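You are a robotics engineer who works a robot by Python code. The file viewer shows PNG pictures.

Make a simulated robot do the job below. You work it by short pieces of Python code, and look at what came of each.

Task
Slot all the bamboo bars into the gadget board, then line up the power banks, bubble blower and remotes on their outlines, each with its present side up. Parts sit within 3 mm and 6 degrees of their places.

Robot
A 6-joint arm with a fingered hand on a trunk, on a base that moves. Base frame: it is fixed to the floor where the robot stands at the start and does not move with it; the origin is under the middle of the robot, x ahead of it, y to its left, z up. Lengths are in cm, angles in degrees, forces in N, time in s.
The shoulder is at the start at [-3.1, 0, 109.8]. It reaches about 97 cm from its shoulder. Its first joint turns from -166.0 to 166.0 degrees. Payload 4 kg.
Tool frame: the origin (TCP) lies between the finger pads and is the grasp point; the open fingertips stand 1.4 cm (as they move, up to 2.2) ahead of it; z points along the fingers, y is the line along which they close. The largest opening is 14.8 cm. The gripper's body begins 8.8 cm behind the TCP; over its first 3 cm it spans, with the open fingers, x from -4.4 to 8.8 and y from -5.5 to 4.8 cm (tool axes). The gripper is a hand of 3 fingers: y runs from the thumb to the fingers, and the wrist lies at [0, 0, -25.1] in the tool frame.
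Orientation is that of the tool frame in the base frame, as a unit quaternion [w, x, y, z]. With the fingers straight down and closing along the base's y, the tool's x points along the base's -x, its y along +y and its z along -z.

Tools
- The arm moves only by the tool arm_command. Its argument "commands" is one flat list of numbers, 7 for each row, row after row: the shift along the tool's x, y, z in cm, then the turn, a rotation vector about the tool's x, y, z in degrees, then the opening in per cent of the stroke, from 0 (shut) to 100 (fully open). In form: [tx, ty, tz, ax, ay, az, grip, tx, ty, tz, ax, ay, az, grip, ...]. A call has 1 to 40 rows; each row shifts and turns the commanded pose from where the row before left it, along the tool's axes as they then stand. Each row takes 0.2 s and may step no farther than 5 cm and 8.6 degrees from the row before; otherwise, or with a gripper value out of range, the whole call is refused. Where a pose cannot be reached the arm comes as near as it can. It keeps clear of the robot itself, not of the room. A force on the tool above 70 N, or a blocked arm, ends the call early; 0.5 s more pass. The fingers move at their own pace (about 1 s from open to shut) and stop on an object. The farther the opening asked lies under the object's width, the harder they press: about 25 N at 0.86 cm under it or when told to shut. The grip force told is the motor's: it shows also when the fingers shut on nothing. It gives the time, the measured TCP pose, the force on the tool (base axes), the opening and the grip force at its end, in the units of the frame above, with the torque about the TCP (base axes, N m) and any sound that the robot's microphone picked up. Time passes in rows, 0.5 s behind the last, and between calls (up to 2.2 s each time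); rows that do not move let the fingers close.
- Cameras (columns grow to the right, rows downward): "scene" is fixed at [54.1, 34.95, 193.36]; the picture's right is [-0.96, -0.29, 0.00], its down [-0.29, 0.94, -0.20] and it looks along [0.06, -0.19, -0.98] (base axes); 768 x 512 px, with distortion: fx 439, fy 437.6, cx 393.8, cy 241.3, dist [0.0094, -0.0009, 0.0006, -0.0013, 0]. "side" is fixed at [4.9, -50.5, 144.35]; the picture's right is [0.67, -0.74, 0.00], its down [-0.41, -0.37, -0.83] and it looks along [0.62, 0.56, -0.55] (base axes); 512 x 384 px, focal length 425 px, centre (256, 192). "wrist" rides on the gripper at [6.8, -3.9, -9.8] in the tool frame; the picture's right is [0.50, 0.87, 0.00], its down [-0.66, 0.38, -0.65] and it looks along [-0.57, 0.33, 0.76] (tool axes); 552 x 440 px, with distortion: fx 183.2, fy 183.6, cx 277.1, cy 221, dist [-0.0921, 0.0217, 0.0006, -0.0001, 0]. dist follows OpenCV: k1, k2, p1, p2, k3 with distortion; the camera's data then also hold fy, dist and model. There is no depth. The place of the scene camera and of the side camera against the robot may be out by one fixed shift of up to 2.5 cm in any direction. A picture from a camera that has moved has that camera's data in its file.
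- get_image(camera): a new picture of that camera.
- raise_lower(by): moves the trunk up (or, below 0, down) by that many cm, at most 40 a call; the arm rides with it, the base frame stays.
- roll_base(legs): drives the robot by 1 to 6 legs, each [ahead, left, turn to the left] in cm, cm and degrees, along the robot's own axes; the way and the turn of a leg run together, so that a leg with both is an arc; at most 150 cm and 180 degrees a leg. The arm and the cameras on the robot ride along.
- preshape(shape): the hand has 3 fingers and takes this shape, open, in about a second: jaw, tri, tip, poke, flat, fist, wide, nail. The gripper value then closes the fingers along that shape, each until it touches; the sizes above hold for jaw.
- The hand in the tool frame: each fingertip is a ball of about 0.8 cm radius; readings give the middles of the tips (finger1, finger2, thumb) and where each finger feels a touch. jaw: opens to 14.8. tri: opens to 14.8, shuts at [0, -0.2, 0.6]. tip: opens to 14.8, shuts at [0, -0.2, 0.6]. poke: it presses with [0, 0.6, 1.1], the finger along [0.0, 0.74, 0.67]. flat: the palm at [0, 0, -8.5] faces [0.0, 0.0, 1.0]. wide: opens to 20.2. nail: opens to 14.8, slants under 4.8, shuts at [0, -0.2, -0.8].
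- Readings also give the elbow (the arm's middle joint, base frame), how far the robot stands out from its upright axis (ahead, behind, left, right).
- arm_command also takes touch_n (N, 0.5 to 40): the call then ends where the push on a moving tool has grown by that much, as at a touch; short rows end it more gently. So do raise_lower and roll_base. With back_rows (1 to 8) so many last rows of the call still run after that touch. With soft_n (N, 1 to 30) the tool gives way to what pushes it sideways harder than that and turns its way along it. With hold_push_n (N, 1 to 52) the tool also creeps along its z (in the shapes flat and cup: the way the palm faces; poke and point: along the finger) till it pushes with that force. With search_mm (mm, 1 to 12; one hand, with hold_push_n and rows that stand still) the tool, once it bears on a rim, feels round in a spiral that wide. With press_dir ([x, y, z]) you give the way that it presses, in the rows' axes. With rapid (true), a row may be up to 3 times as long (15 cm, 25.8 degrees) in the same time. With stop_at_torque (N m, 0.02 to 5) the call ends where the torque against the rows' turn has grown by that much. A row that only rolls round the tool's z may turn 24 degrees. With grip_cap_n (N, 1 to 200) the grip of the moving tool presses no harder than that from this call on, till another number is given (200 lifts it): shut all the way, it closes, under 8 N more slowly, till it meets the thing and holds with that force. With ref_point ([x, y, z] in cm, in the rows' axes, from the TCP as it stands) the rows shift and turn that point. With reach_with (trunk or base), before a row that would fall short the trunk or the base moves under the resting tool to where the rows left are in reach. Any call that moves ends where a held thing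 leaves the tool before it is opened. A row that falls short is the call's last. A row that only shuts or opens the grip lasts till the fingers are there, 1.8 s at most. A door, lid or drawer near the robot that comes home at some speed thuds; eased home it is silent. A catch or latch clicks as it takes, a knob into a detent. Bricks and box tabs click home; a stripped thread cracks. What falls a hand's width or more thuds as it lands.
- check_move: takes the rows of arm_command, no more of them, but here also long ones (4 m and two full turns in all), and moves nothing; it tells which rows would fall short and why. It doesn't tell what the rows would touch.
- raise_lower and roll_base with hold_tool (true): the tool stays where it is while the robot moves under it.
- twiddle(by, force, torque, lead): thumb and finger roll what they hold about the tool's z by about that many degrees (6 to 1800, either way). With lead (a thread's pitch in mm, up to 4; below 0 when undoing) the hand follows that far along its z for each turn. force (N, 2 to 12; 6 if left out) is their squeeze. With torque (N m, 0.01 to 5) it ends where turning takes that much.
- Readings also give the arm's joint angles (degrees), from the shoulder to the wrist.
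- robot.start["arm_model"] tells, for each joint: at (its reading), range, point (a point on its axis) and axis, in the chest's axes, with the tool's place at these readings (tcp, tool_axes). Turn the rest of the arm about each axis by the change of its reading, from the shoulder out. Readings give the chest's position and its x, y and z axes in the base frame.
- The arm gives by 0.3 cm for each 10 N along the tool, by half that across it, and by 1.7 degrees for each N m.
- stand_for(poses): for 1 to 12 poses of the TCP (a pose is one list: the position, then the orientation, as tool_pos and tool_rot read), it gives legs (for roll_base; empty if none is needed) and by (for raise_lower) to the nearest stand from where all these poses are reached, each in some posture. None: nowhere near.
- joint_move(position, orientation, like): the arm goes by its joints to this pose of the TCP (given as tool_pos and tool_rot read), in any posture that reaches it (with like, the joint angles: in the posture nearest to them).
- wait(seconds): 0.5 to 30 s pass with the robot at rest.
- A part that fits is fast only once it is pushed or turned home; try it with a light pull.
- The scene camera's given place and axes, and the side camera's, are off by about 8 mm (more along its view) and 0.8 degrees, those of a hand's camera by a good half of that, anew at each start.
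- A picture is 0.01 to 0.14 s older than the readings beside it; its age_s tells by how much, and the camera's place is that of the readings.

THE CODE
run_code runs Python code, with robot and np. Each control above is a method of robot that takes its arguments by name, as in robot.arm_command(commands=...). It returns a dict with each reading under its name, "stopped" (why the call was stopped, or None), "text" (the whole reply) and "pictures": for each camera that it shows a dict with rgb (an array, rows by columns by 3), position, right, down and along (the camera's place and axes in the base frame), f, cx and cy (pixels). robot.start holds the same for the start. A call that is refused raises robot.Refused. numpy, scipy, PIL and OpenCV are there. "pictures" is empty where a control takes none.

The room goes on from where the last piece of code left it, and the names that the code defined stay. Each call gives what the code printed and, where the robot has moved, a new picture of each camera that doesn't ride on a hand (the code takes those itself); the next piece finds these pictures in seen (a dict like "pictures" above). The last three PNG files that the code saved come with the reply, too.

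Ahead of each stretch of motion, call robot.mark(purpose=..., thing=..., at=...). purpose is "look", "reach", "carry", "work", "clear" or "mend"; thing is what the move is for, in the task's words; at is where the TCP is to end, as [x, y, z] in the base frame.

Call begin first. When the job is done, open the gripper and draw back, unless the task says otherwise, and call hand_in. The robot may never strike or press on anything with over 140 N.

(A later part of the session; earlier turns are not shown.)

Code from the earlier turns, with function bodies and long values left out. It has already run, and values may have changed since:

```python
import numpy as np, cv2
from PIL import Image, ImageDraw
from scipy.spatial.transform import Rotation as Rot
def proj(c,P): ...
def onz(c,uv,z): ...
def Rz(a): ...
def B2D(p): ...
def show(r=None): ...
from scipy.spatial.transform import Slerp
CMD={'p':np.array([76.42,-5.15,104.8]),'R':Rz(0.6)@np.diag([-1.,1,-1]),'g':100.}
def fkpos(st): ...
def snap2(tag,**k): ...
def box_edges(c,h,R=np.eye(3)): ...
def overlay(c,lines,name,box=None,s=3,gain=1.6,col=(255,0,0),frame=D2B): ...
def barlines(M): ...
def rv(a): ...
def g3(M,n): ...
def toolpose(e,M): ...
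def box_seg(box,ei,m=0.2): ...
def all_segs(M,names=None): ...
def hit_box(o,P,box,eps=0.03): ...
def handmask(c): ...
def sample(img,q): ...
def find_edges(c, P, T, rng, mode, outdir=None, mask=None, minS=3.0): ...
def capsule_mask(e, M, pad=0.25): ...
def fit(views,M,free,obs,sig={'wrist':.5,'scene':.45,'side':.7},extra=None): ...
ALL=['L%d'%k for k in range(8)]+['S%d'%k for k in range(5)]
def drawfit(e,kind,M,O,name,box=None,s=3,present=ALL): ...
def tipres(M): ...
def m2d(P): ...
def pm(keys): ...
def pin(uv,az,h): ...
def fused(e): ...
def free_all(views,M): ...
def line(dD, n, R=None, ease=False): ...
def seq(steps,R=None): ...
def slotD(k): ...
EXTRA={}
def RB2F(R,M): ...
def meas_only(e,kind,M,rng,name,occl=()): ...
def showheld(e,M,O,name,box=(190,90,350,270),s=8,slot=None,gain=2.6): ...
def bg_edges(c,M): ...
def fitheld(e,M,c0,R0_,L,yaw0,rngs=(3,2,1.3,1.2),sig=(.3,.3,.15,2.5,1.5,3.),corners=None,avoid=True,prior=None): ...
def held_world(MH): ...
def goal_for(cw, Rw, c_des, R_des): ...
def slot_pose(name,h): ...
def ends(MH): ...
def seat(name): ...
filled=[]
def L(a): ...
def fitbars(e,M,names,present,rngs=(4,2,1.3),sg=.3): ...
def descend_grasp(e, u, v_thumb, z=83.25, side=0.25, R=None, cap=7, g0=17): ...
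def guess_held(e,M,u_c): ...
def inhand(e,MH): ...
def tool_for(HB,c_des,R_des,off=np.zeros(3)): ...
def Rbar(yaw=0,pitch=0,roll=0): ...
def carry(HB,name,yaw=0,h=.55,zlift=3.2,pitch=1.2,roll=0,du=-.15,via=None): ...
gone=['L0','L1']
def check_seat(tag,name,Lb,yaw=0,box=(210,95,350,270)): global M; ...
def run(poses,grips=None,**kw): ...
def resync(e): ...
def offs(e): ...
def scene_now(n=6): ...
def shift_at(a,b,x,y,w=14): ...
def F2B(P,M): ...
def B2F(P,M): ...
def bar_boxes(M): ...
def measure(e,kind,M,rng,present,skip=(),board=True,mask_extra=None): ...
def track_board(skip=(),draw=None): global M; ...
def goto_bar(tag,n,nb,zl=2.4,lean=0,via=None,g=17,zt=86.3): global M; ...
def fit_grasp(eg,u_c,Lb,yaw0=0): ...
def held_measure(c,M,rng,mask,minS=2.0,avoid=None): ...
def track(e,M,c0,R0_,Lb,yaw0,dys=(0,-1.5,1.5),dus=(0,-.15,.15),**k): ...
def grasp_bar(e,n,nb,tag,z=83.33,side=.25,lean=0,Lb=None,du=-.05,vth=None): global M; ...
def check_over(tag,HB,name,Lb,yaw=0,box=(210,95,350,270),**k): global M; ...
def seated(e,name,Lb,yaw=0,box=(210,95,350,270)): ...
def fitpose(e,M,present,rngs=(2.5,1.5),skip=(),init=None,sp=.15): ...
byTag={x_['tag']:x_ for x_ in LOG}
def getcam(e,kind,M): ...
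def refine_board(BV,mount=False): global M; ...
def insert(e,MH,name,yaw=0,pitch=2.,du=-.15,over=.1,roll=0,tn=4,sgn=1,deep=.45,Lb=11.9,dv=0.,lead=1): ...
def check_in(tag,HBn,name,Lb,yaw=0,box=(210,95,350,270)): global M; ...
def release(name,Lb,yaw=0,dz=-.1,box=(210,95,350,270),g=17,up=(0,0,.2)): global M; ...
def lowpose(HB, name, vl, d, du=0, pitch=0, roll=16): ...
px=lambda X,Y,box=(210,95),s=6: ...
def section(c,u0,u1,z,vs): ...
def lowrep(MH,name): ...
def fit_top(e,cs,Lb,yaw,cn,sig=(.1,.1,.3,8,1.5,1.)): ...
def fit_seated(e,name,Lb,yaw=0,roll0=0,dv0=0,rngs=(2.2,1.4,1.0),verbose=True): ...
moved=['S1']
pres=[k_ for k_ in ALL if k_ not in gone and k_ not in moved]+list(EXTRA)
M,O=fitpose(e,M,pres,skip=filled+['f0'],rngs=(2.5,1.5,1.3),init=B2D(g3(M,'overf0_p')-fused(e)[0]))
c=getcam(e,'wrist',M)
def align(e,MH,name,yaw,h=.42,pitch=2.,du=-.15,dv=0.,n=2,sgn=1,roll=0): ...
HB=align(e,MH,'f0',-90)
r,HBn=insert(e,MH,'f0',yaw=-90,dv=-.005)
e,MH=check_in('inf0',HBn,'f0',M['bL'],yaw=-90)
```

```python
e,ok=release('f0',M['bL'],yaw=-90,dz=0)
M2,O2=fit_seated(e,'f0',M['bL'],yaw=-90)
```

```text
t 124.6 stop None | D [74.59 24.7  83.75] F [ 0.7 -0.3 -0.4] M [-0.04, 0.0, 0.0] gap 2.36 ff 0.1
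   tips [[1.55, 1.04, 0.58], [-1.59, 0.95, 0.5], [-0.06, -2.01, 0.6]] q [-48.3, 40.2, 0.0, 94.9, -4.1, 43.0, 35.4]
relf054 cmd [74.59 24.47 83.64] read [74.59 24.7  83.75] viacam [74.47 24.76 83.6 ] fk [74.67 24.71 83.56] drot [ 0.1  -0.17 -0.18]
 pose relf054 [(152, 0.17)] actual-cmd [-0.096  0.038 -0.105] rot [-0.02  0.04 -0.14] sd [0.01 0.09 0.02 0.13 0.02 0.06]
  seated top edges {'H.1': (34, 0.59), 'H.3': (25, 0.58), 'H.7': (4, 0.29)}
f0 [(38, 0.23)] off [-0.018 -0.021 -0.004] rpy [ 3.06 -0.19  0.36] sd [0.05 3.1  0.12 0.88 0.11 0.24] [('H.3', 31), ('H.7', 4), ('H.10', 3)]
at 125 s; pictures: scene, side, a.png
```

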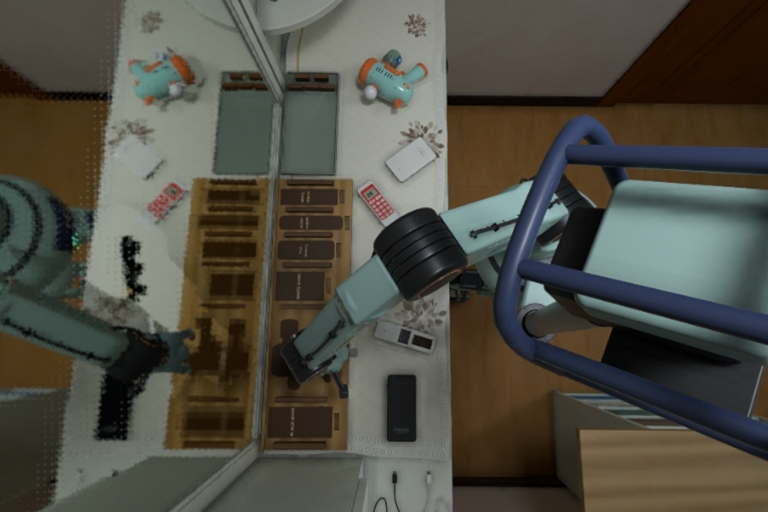

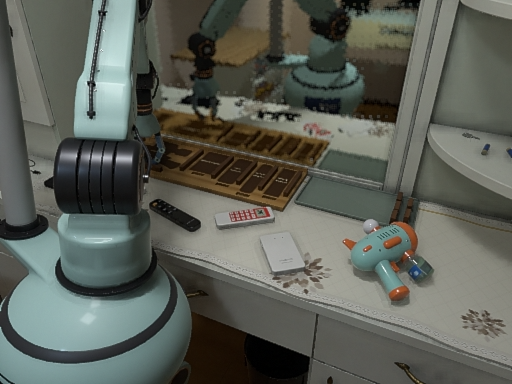

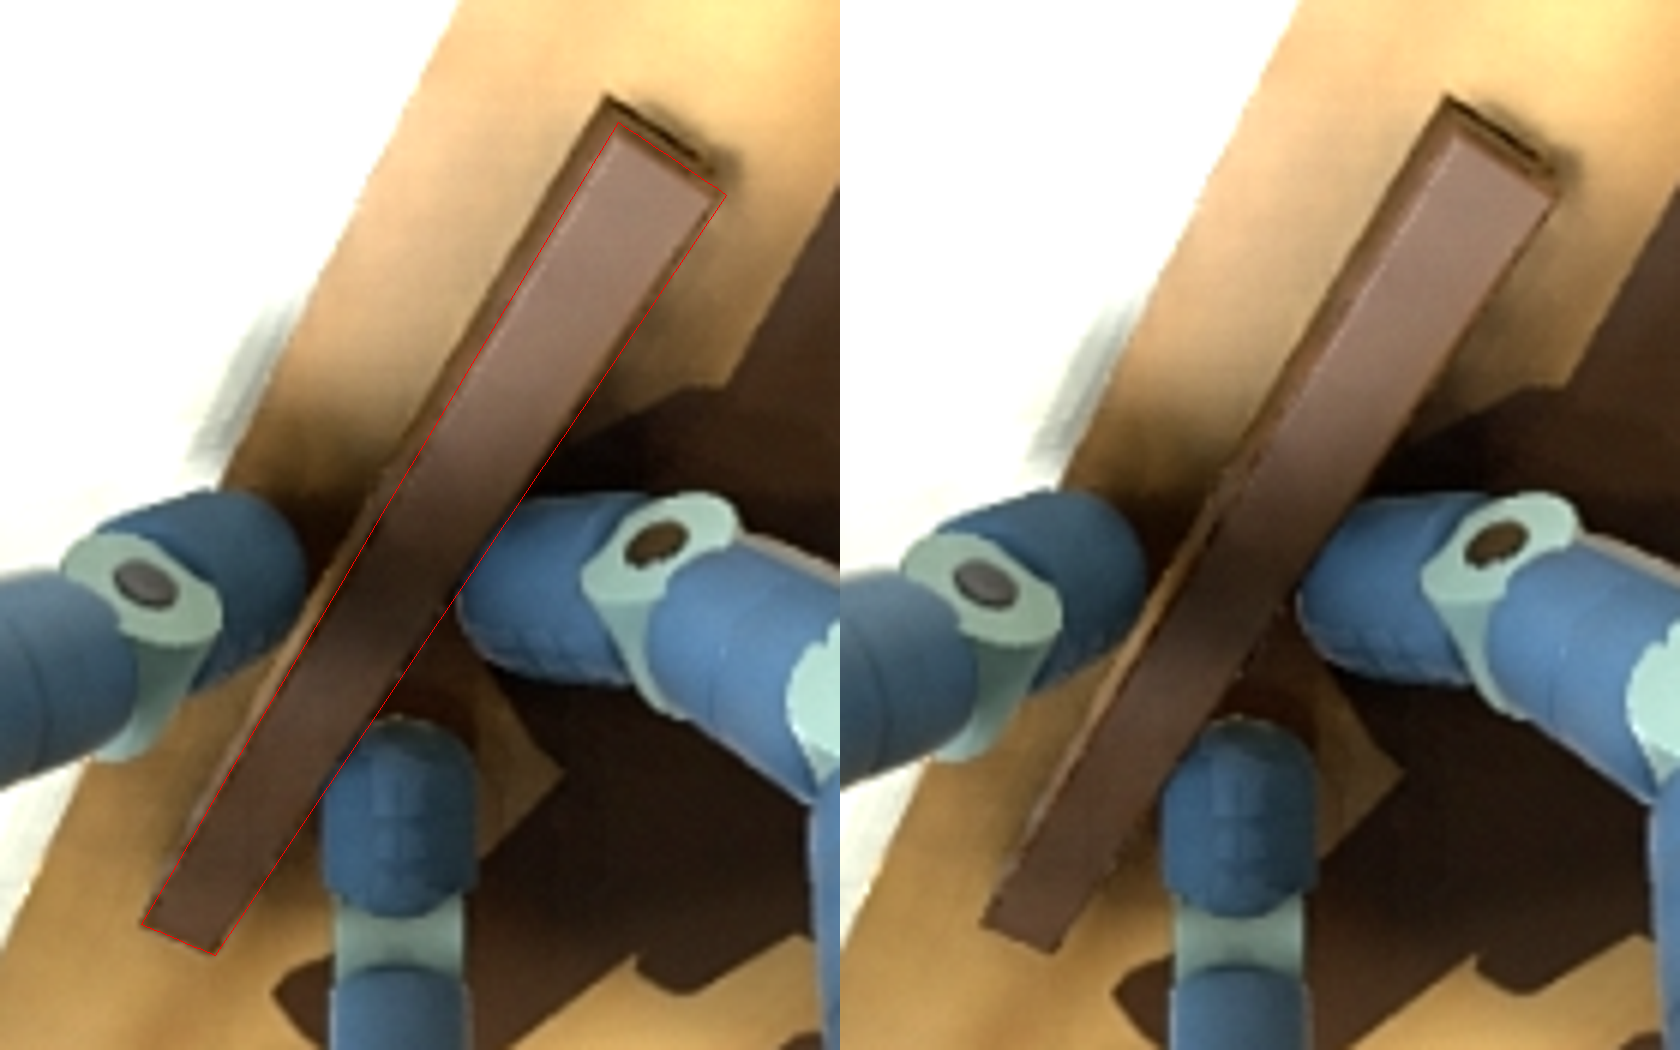

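```python
seat('f0');resync(e)
e=goto_bar('hov9','S0',['S1'],zl=2.2)
B=bar_boxes(M)
for n in ['S0','S1','S2','S3','S4']: print(n,np.round(m2d(B[n][0]),2))
print(np.round(B2D(toolpose(e,M)[0]),2))
```

```text
22 every row is in reach
t 129.1 stop None | D [ 79.66 -44.98  84.68] F [ 0.1 -0.2 -0.3] M [0.04, -0.02, -0.05] gap 2.44 ff 0.1
   tips [[1.73, 1.01, 0.58], [-1.68, 0.96, 0.59], [-0.06, -2.01, 0.6]] q [23.8, 48.4, 0.0, 70.1, 4.7, 53.4, -132.7]
 board [(336, 0.1)] Fx 0.095 Fy -0.113 dyaw 0.332 [0.014 0.014 0.038]
hov9 cmd [ 79.64 -45.24  84.9 ] read [ 79.66 -44.98  84.68] viacam [ 79.52 -45.03  84.59] fk [ 79.64 -44.95  84.62] drot [ 0.34  0.05 -0.03]
 pose hov9 [(129, 0.16)] actual-cmd [ 0.031  0.178 -0.283] rot [ 0.17 -0.05  0.  ] sd [0.03 0.12 0.01 0.13 0.04 0.05]
 bars [(62, 0.31)] {'Su0': (79.46, 0.01), 'Sv0': (-45.73, 0.02), 'Sdy0': (0.17, 0.7), 'Su1': (83.74, 0.03), 'Sv1': (-45.86, 0.02), 'Sdy1': (-0.53, 0.71)}
S0 [ 79.7  -45.74  81.93]
S1 [ 83.98 -45.85  81.93]
S2 [ 88.53 -45.75  81.93]
S3 [ 81.5  -48.66  81.93]
S4 [ 86.7  -48.65  81.93]
[ 79.67 -45.06  84.62]
at 129 s; pictures: scene, side, c.png
```

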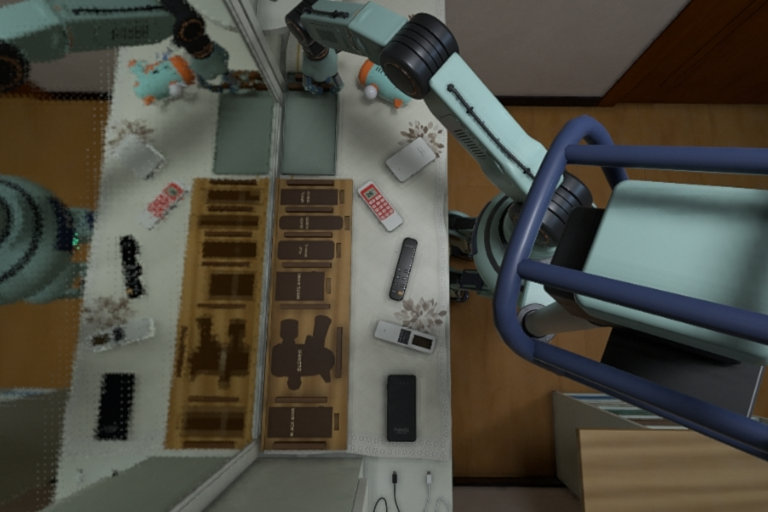

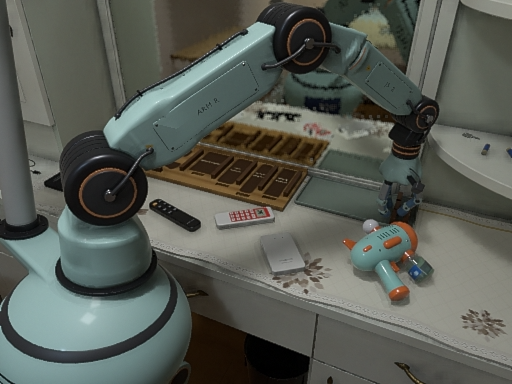

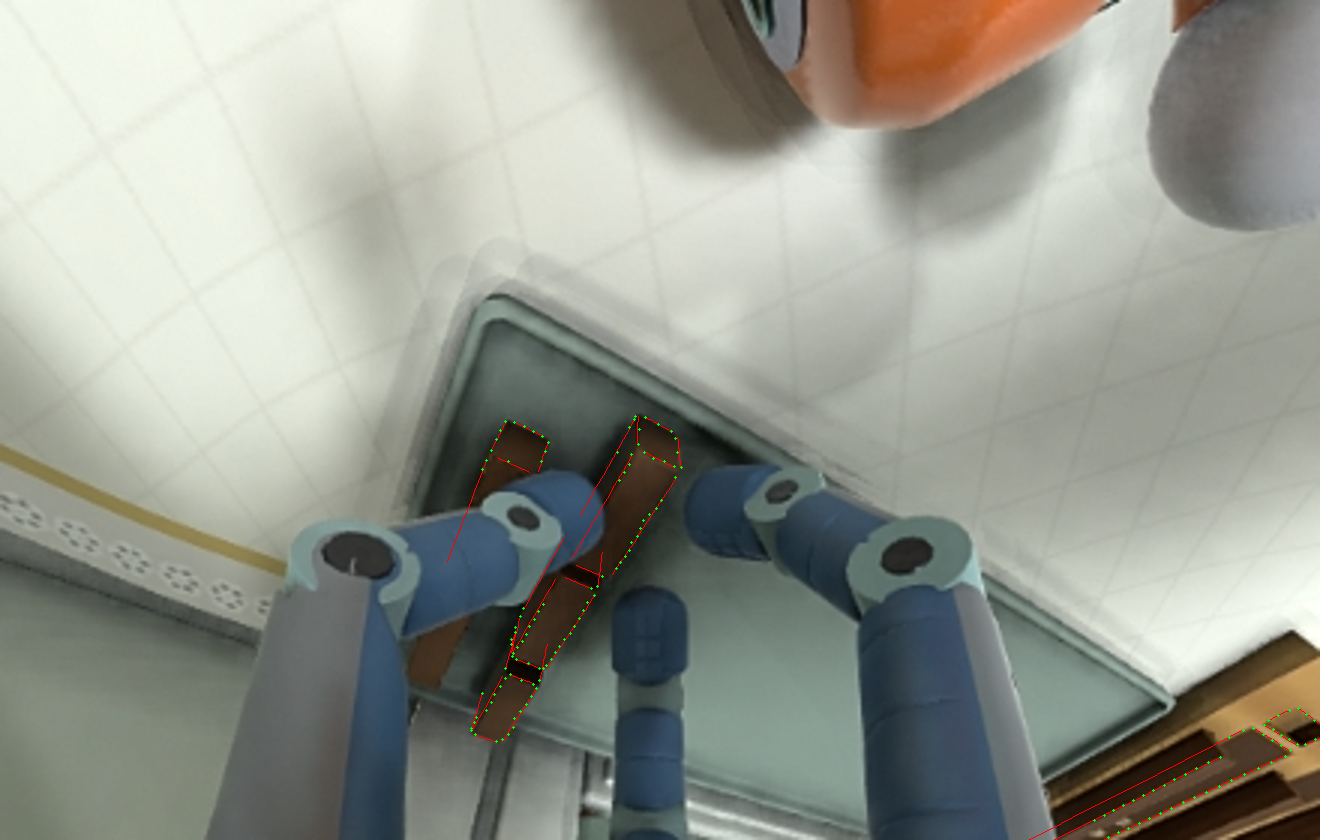

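```python
HB=grasp_bar(e,'S0','S3','g9',z=83.38,side=.2,Lb=M['bS'],du=0)
```

```text
t 130.6 stop None | D [ 79.87 -45.06  83.46] F [-0.6 -0.3 -0.2] M [-0.02, 0.0, 0.0] gap 2.44 ff 0.0
   tips [[1.73, 1.01, 0.58], [-1.68, 0.96, 0.59], [-0.06, -2.01, 0.6]] q [23.7, 49.7, 0.0, 69.7, 4.7, 52.5, -132.6]
t 131.9 stop None | D [ 79.86 -45.06  83.48] F [-0.1 -0.5  0.1] M [0.0, 0.01, 0.0] gap 1.47 ff 6.5
   tips [[0.57, 0.66, 0.34], [-0.84, 0.69, 0.43], [0.02, -1.51, 0.65]] q [23.7, 49.7, 0.0, 69.7, 4.7, 52.5, -132.6]
[[0.74, 0.16, 0.43], [-0.89, 0.19, 0.49], [0.05, -1.01, 0.62]]
g9 cmd [ 79.7  -44.95  83.38] read [ 79.86 -45.06  83.48] viacam [ 79.69 -44.95  83.43] fk [ 79.75 -45.    83.38] drot [ 0.24 -0.08 -0.31]
 pose g9 [(116, 0.25)] actual-cmd [ 0.166 -0.132  0.046] rot [ 0.12 -0.01 -0.14] sd [0.04 0.14 0.02 0.16 0.04 0.07]
score 36 held [(25, 0.15)] c [ 79.007 -45.331  82.019] roll,pitch,yaw [ 4.15  0.53 -1.8 ] sd [0.02 0.02 0.03 0.71 0.49 0.72] [('H.0', 8), ('H.1', 3), ('H.4', 5), ('H.7', 4), ('H.9', 4), ('H.10', 1)]
in hand [ 0.18 -0.39  1.41]
at 132 s; pictures: scene, side, b.png
```

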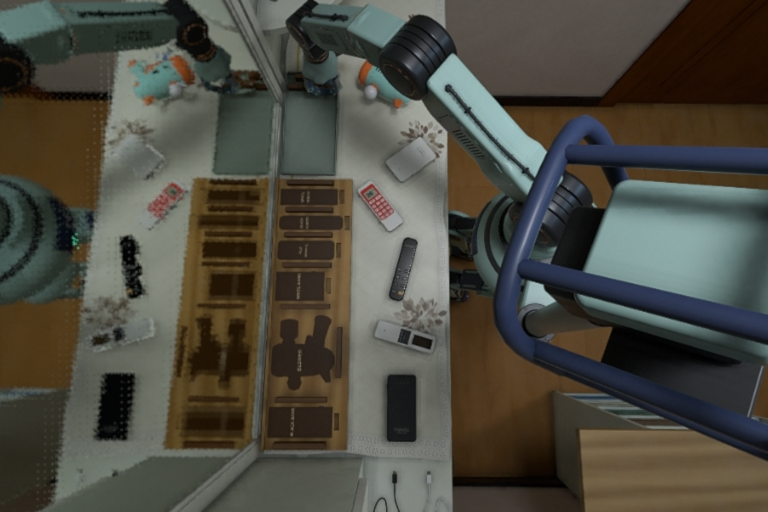

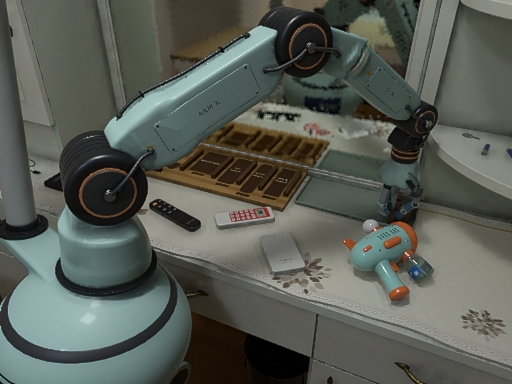

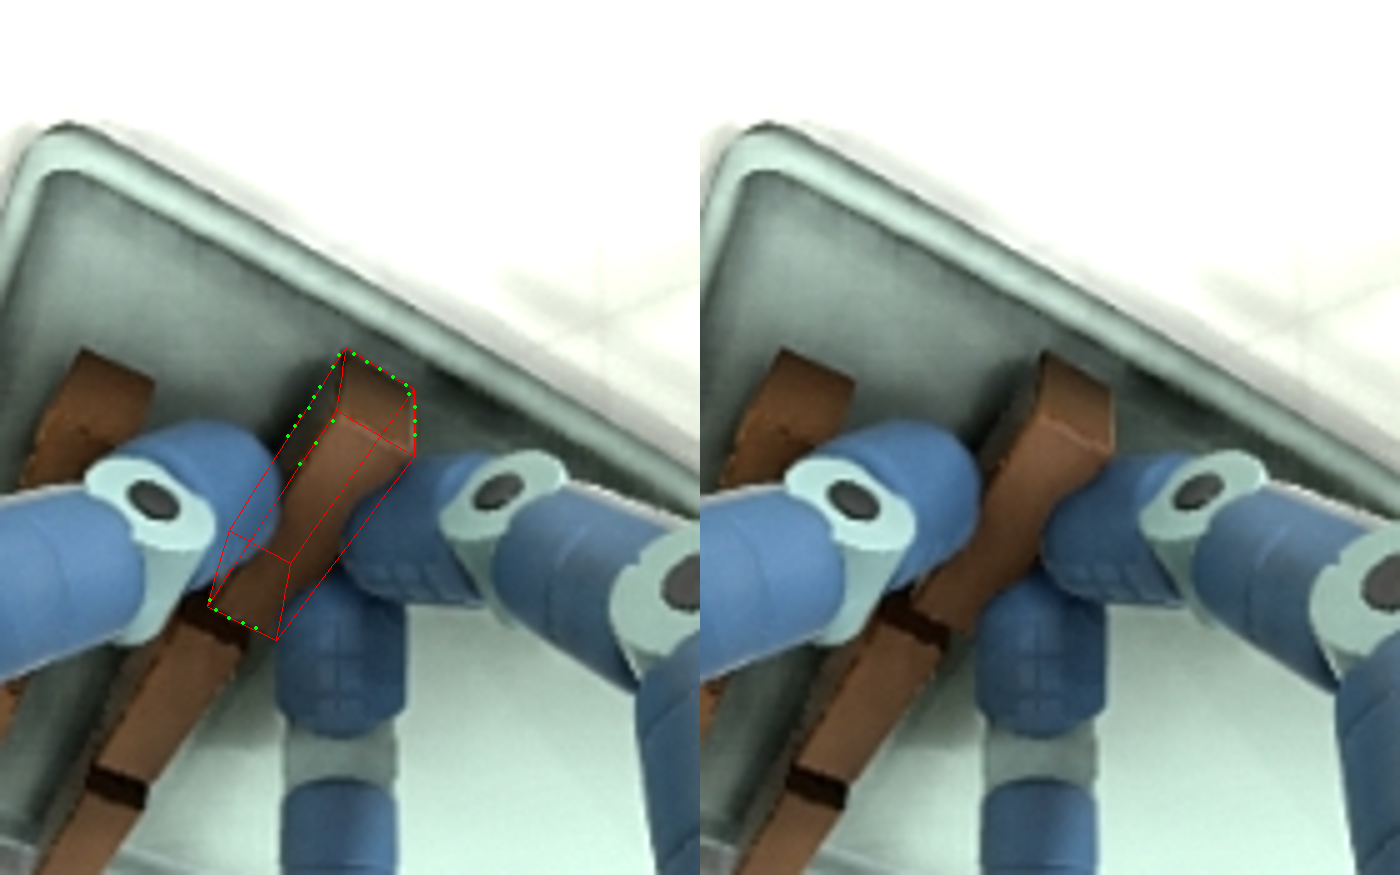

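```python
moved=[]
r=carry(HB,'f1',yaw=90,h=.75,pitch=4,du=-.15);show();print(r.get('touch'))
e=snap2('overf1',cams=('wrist','side'))
pres=[k_ for k_ in ALL if k_ not in gone and k_ not in moved]+list(EXTRA)
M,O=fitpose(e,M,pres,skip=filled+['f1'],rngs=(7,4,2,1.4),sp=.3)
drawfit(e,'wrist',M,O,'c.png',(60,0,500,340),3)
pa,Ra=toolpose(e,M)
MH,OH=track(e,M,B2F(pa+Ra@HB[0],M),RB2F(Ra@HB[1],M),M['bS'],90,sig=(.1,.1,.07,1.5,1.,2.),rngs=(1.6,1.2,1.0),dys=(0,-2,2),dus=(0,-.08,.08))
print('off',np.round(g3(MH,'H')-B2F(slot_pose('f1',0),M),3));showheld(e,MH,OH,'a.png',s=9,box=(230,140,320,250))
```

```text
26 every row is in reach
t 137.3 stop None | D [73.21 40.56 84.75] F [0.7 0.4 0.5] M [0.0, 0.03, 0.03] gap 1.58 ff 7.2
   tips [[0.65, 0.62, 0.31], [-0.69, 0.69, 0.31], [0.02, -1.51, 0.65]] q [-65.6, 50.4, 0.0, 75.4, -17.3, 51.4, -122.2]
[[0.63, 0.14, 0.41], [-0.62, 0.18, 0.51], [-0.06, -1.15, 0.46]]
overf1 cmd [73.5  40.68 84.89] read [73.21 40.56 84.75] viacam [73.03 40.74 84.7 ] fk [73.11 40.74 84.66] drot [ 0.14 -0.14  0.21]
 pose overf1 [(142, 0.24)] actual-cmd [-0.617 -0.18  -0.299] rot [ 0.16 -0.36  0.07] sd [0.01 0.15 0.02 0.13 0.03 0.04]
score 57 held [(33, 0.12)] c [73.597 40.471 83.226] roll,pitch,yaw [1.72 3.92 1.92] sd [0.02 0.02 0.05 0.59 0.93 0.53] [('H.0', 9), ('H.1', 4), ('H.3', 3), ('H.4', 6), ('H.7', 5), ('H.9', 5), ('H.10', 1)]
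off [-0.582 -0.349  0.403]
at 137 s; pictures: scene, side, c.png, a.png
```

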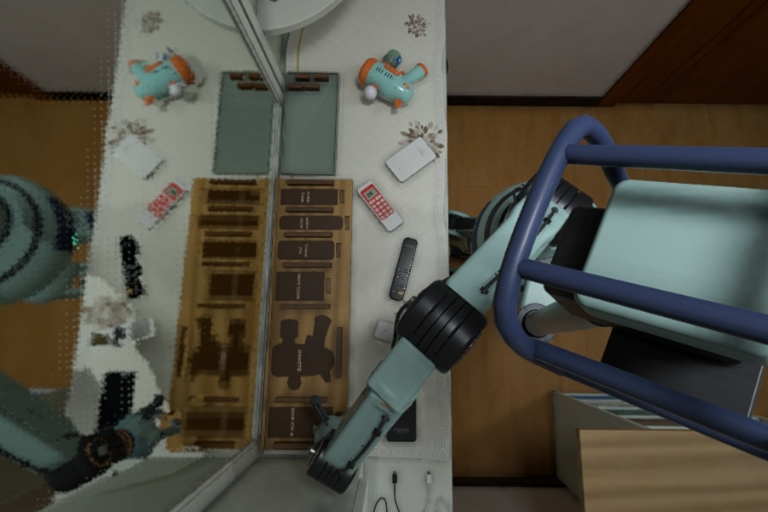

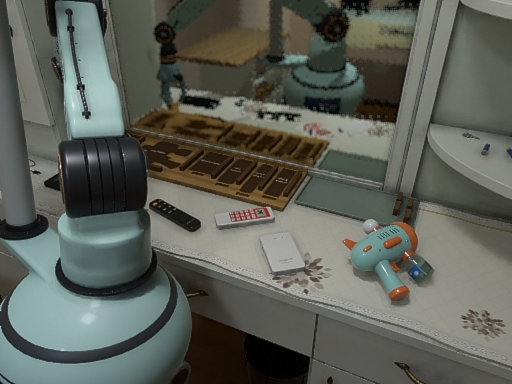

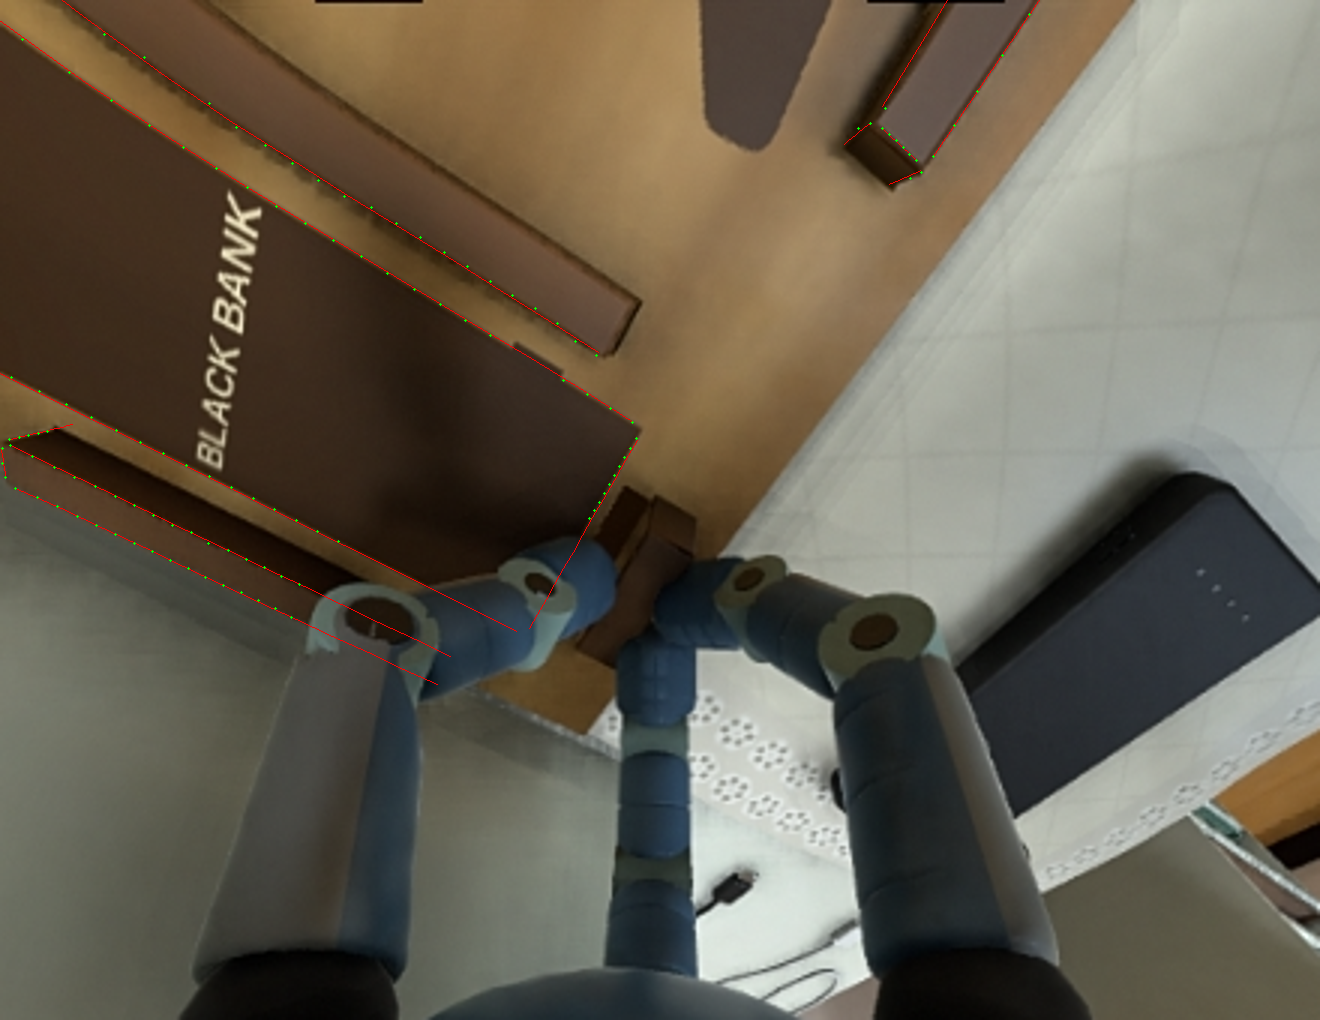

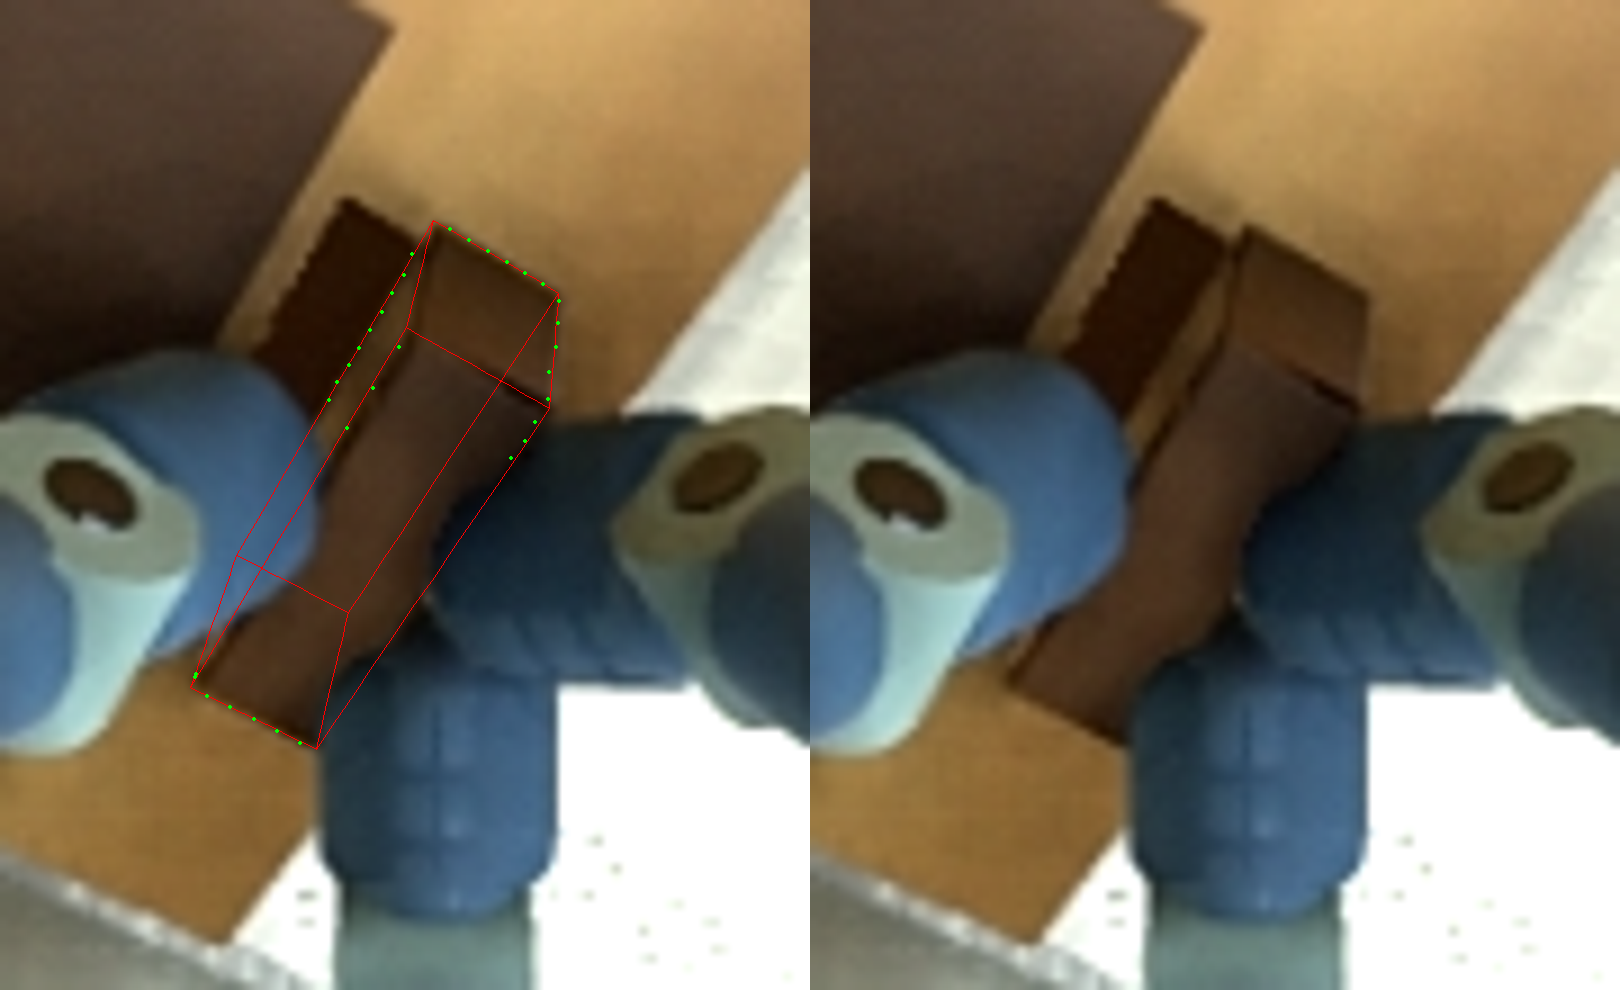

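```python
c=getcam(e,'wrist',M);print(np.round(B2F(onz(c,px(347,197,(230,140),9),M['zb']),M),3),M['fu1']+.65,M['fv1']-M['sS']/2)
fit_seated(e,'s0',M['bL']);fit_seated(e,'s1',M['bL'])
SB=(230,140,320,250)
def check_short(tag,HB,name,yaw,rngs=(4,2.2,1.4),sp=.15,sig=(.06,.06,.05,1.,.8,1.5),draw=False,init=None):
    global M
    e=snap2(tag,cams=('wrist','side'));byTag[tag]=e
    M,O=fitpose(e,M,[k_ for k_ in ALL if k_ not in gone and k_ not in moved]+list(EXTRA),skip=filled+[name],rngs=rngs,sp=sp,init=init)
    if draw: drawfit(e,'wrist',M,O,'c.png',(60,0,500,340),3)
    pa,Ra=toolpose(e,M)
    MH,OH=track(e,M,B2F(pa+Ra@HB[0],M),RB2F(Ra@HB[1],M),M['bS'],yaw,sig=sig,rngs=(1.5,1.2,1.0),dys=(0,-2,2),dus=(0,-.06,.06))
    c,h,R=bar_boxes(MH)['H'];sp_=B2F(slot_pose(name,0),M)-[0,0,M['bh']/2]
    for s in(-1,1): print('  end',s,np.round((c+R@(h*[s,0,-1])-sp_)@Rz(yaw)-[s*M['bS']/2,0,0],3))
    cm=getcam(e,'wrist',M);showheld(e,MH,OH,'a.png',s=9,box=SB)
    im=Image.open('a.png');d=ImageDraw.Draw(im)
    P=[sp_+Rz(yaw)@np.array([a*M['sS']/2,b*M['sw']/2,0]) for a,b in((-1,-1),(-1,1),(1,1),(1,-1),(-1,-1))]
    d.line([tuple(t) for t in (proj(cm,F2B(np.array(P),M))-SB[:2]+.5)*9-.5],fill=(0,255,255));im.save('a.png')
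    return e,MH,OH
HB=align(e,MH,'f1',90,h=.42,pitch=4.5,du=-.15,dv=-.03)
e,MH,OH=check_short('overf1b',HB,'f1',90,init=-B2D(fused(e)[0])*0)
```

```text
[74.871 38.907 81.791] 74.82895539175782 38.87809833667088
s0 [(66, 0.11)] off [ 0.008  0.013 -0.002] rpy [-0.18  0.   -0.04] sd [0.08 1.28 0.07 0.58 0.08 0.48] [('H.1', 27), ('H.3', 27), ('H.7', 5), ('H.10', 7)]
s1 [(32, 0.16)] off [-0.    -0.033 -0.005] rpy [ 0.9   0.02 -0.06] sd [0.1  5.01 0.09 0.98 0.15 0.27] [('H.3', 32)]
t 138.1 stop None | D [73.88 40.98 84.97] F [ 0.1  0.2 -0.9] M [-0.01, -0.02, -0.02] gap 1.58 ff 7.6
   tips [[0.65, 0.62, 0.31], [-0.69, 0.69, 0.31], [0.02, -1.51, 0.65]] q [-66.1, 51.1, 0.0, 73.8, -19.6, 52.3, -118.7]
overf1b cmd [73.46 40.73 84.58] read [73.88 40.98 84.97] viacam [73.84 41.1  84.8 ] fk [73.83 41.09 84.88] drot [-0.25 -0.07  0.13]
 pose overf1b [(146, 0.27)] actual-cmd [0.103 0.054 0.143] rot [-0.11  0.14  0.07] sd [0.01 0.14 0.02 0.14 0.03 0.05]
score 31 held [(16, 0.1)] c [74.304 40.741 83.366] roll,pitch,yaw [0.55 4.61 0.14] sd [0.02 0.03 0.04 0.77 0.76 0.53] [('H.1', 3), ('H.3', 2), ('H.7', 5), ('H.9', 5), ('H.10', 1)]
  end -1 [-0.156 -0.121  0.696]
  end 1 [-0.168 -0.11   0.394]
at 138 s; pictures: scene, side, a.png
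```

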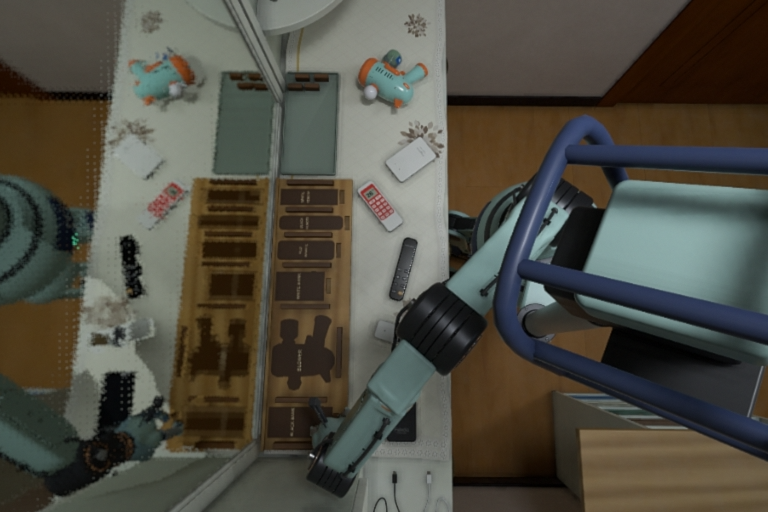

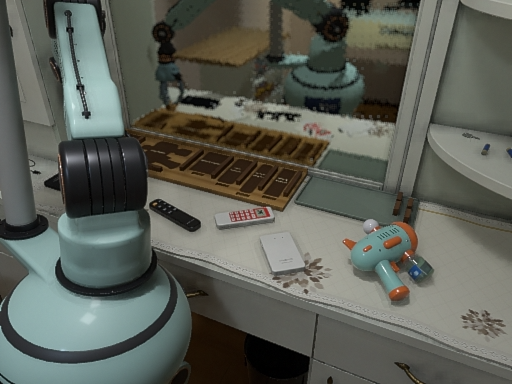

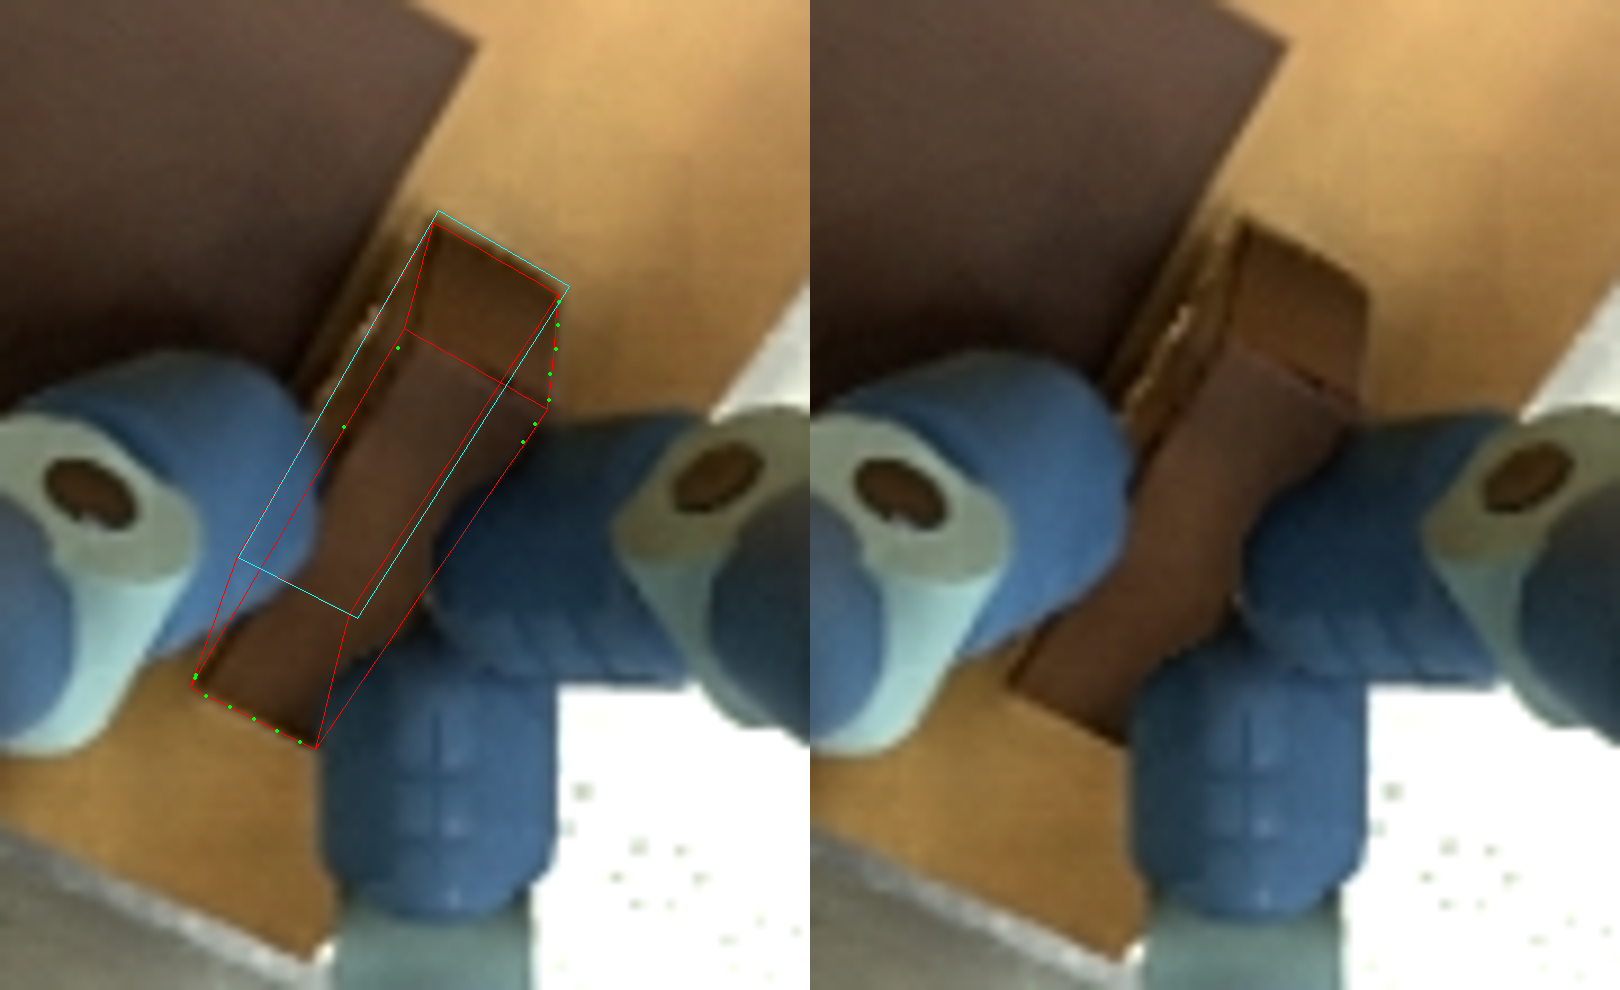

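```python
HB=align(e,MH,'f1',90,h=.3,pitch=4.5,du=-.15,dv=-.02,n=1)
e,MH,OH=check_short('overf1c',HB,'f1',90,sig=(.04,.04,.04,.8,.6,1.))
```

```text
t 138.8 stop None | D [73.67 40.95 84.65] F [ 0.1 -0.3 -0.8] M [0.01, -0.01, -0.01] gap 1.58 ff 7.0
   tips [[0.65, 0.62, 0.31], [-0.69, 0.69, 0.31], [0.02, -1.51, 0.65]] q [-66.2, 50.9, 0.0, 75.0, -20.5, 51.3, -117.3]
overf1c cmd [73.44 40.71 84.48] read [73.67 40.95 84.65] viacam [73.64 40.99 84.53] fk [73.65 40.84 84.52] drot [-0.19 -0.23 -0.12]
 pose overf1c [(145, 0.27)] actual-cmd [-0.041 -0.071 -0.024] rot [-0.28 -0.12 -0.36] sd [0.01 0.15 0.02 0.14 0.03 0.05]
score 46 held [(27, 0.12)] c [74.156 40.564 83.126] roll,pitch,yaw [ 0.11  4.77 -0.36] sd [0.01 0.02 0.03 0.51 0.58 0.47] [('H.0', 5), ('H.1', 4), ('H.3', 2), ('H.4', 5), ('H.7', 5), ('H.9', 5), ('H.10', 1)]
  end -1 [-0.334  0.037  0.462]
  end 1 [-0.347  0.013  0.149]
at 139 s; pictures: scene, side, a.png
```

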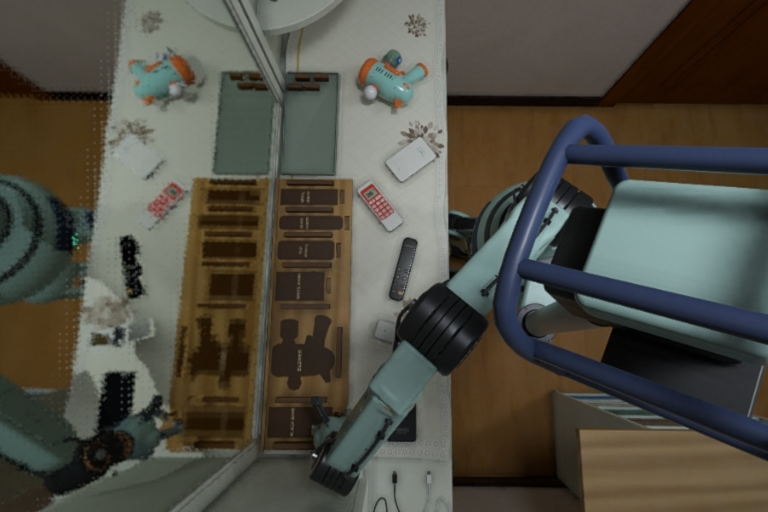

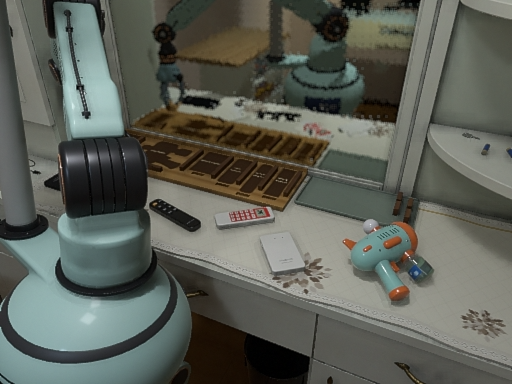

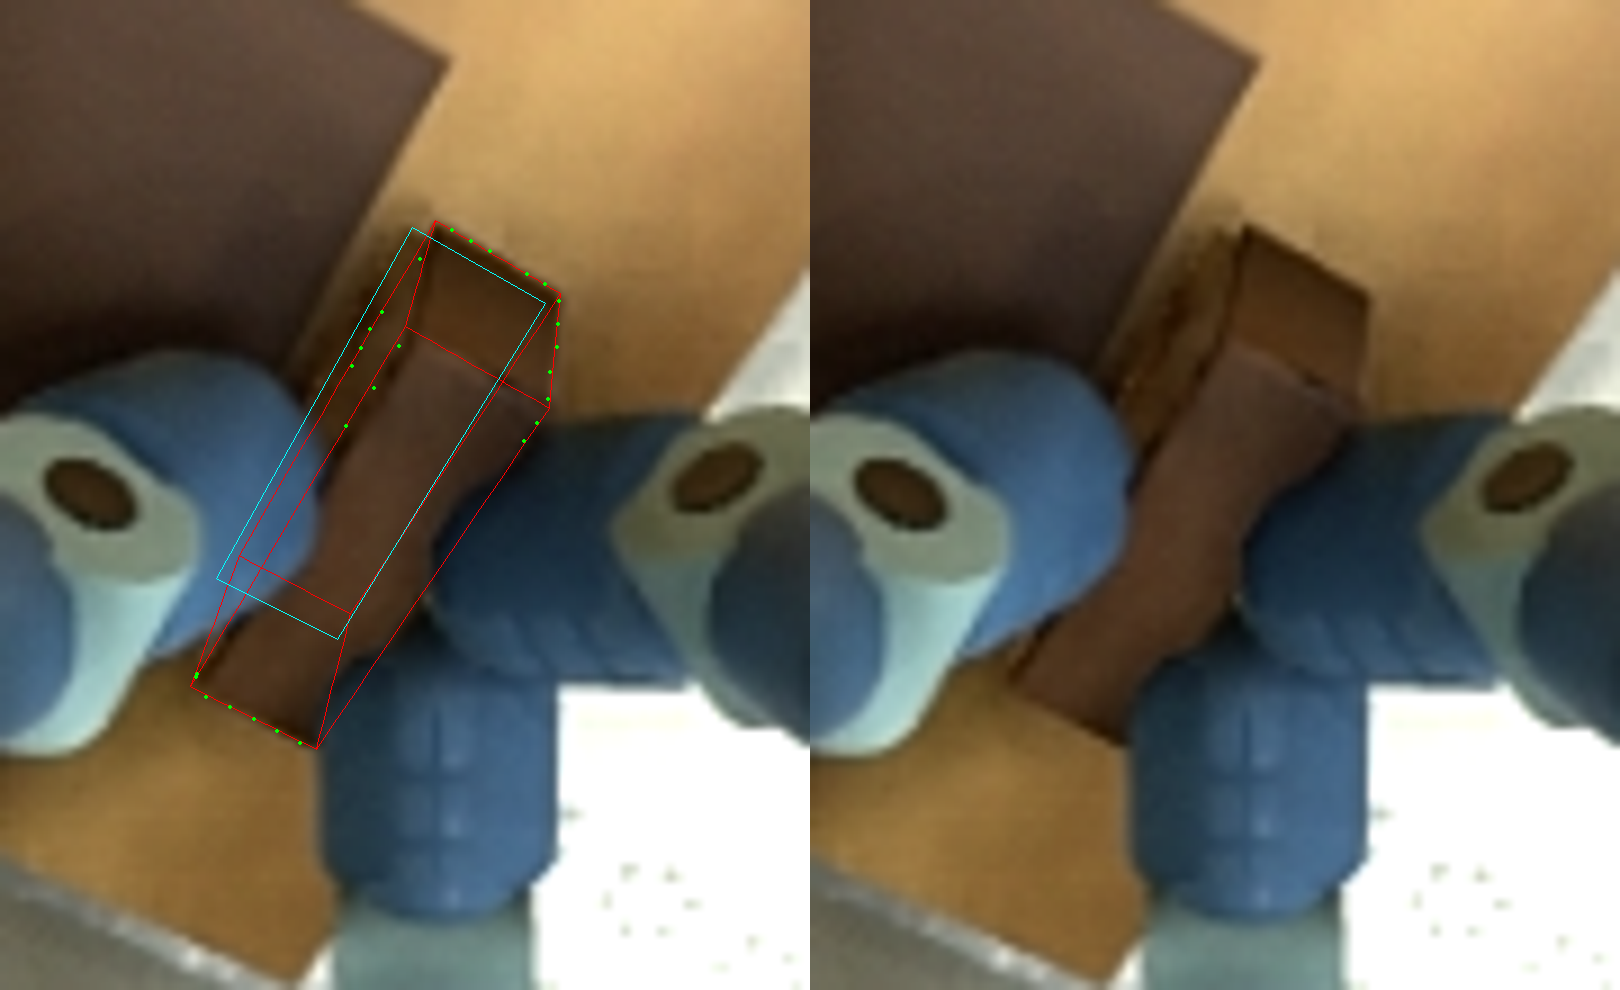

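```python
r,HBn=insert(e,MH,'f1',yaw=90,pitch=4.5,du=-.17,over=.19,Lb=M['bS'],dv=-.02,lead=0,tn=3.5,deep=.5)
e,MH,OH=check_short('inf1',HBn,'f1',90,sig=(.08,.08,.07,2,3,2.))
```

```text
t 140.7 stop None | D [73.73 41.23 83.85] F [-1.2  0.6 -0.5] M [0.02, -0.03, -0.01] gap 1.58 ff 6.3
   tips [[0.65, 0.62, 0.31], [-0.69, 0.69, 0.31], [0.02, -1.51, 0.65]] q [-65.4, 50.4, 0.0, 77.1, -18.9, 46.6, -118.9]
[[0.6, 0.26, 0.43], [-0.63, 0.2, 0.45], [-0.02, -1.13, 0.47]]
inf1 cmd [73.44 40.92 83.67] read [73.73 41.23 83.85] viacam [73.83 41.19 83.86] fk [73.8  41.24 83.85] drot [0.29 0.13 0.39]
 pose inf1 [(136, 0.17)] actual-cmd [ 0.027 -0.002  0.142] rot [0.08 0.13 0.29] sd [0.01 0.11 0.01 0.12 0.03 0.04]
score 19 held [(16, 0.21)] c [74.224 40.897 82.435] roll,pitch,yaw [0.31 2.15 0.55] sd [0.02 0.04 0.05 1.02 1.97 0.59] [('H.0', 1), ('H.1', 3), ('H.3', 3), ('H.4', 1), ('H.7', 5), ('H.9', 2), ('H.10', 1)]
  end -1 [ 0.04  -0.058 -0.317]
  end 1 [ 0.037 -0.022 -0.458]
at 141 s; pictures: scene, side, a.png
```

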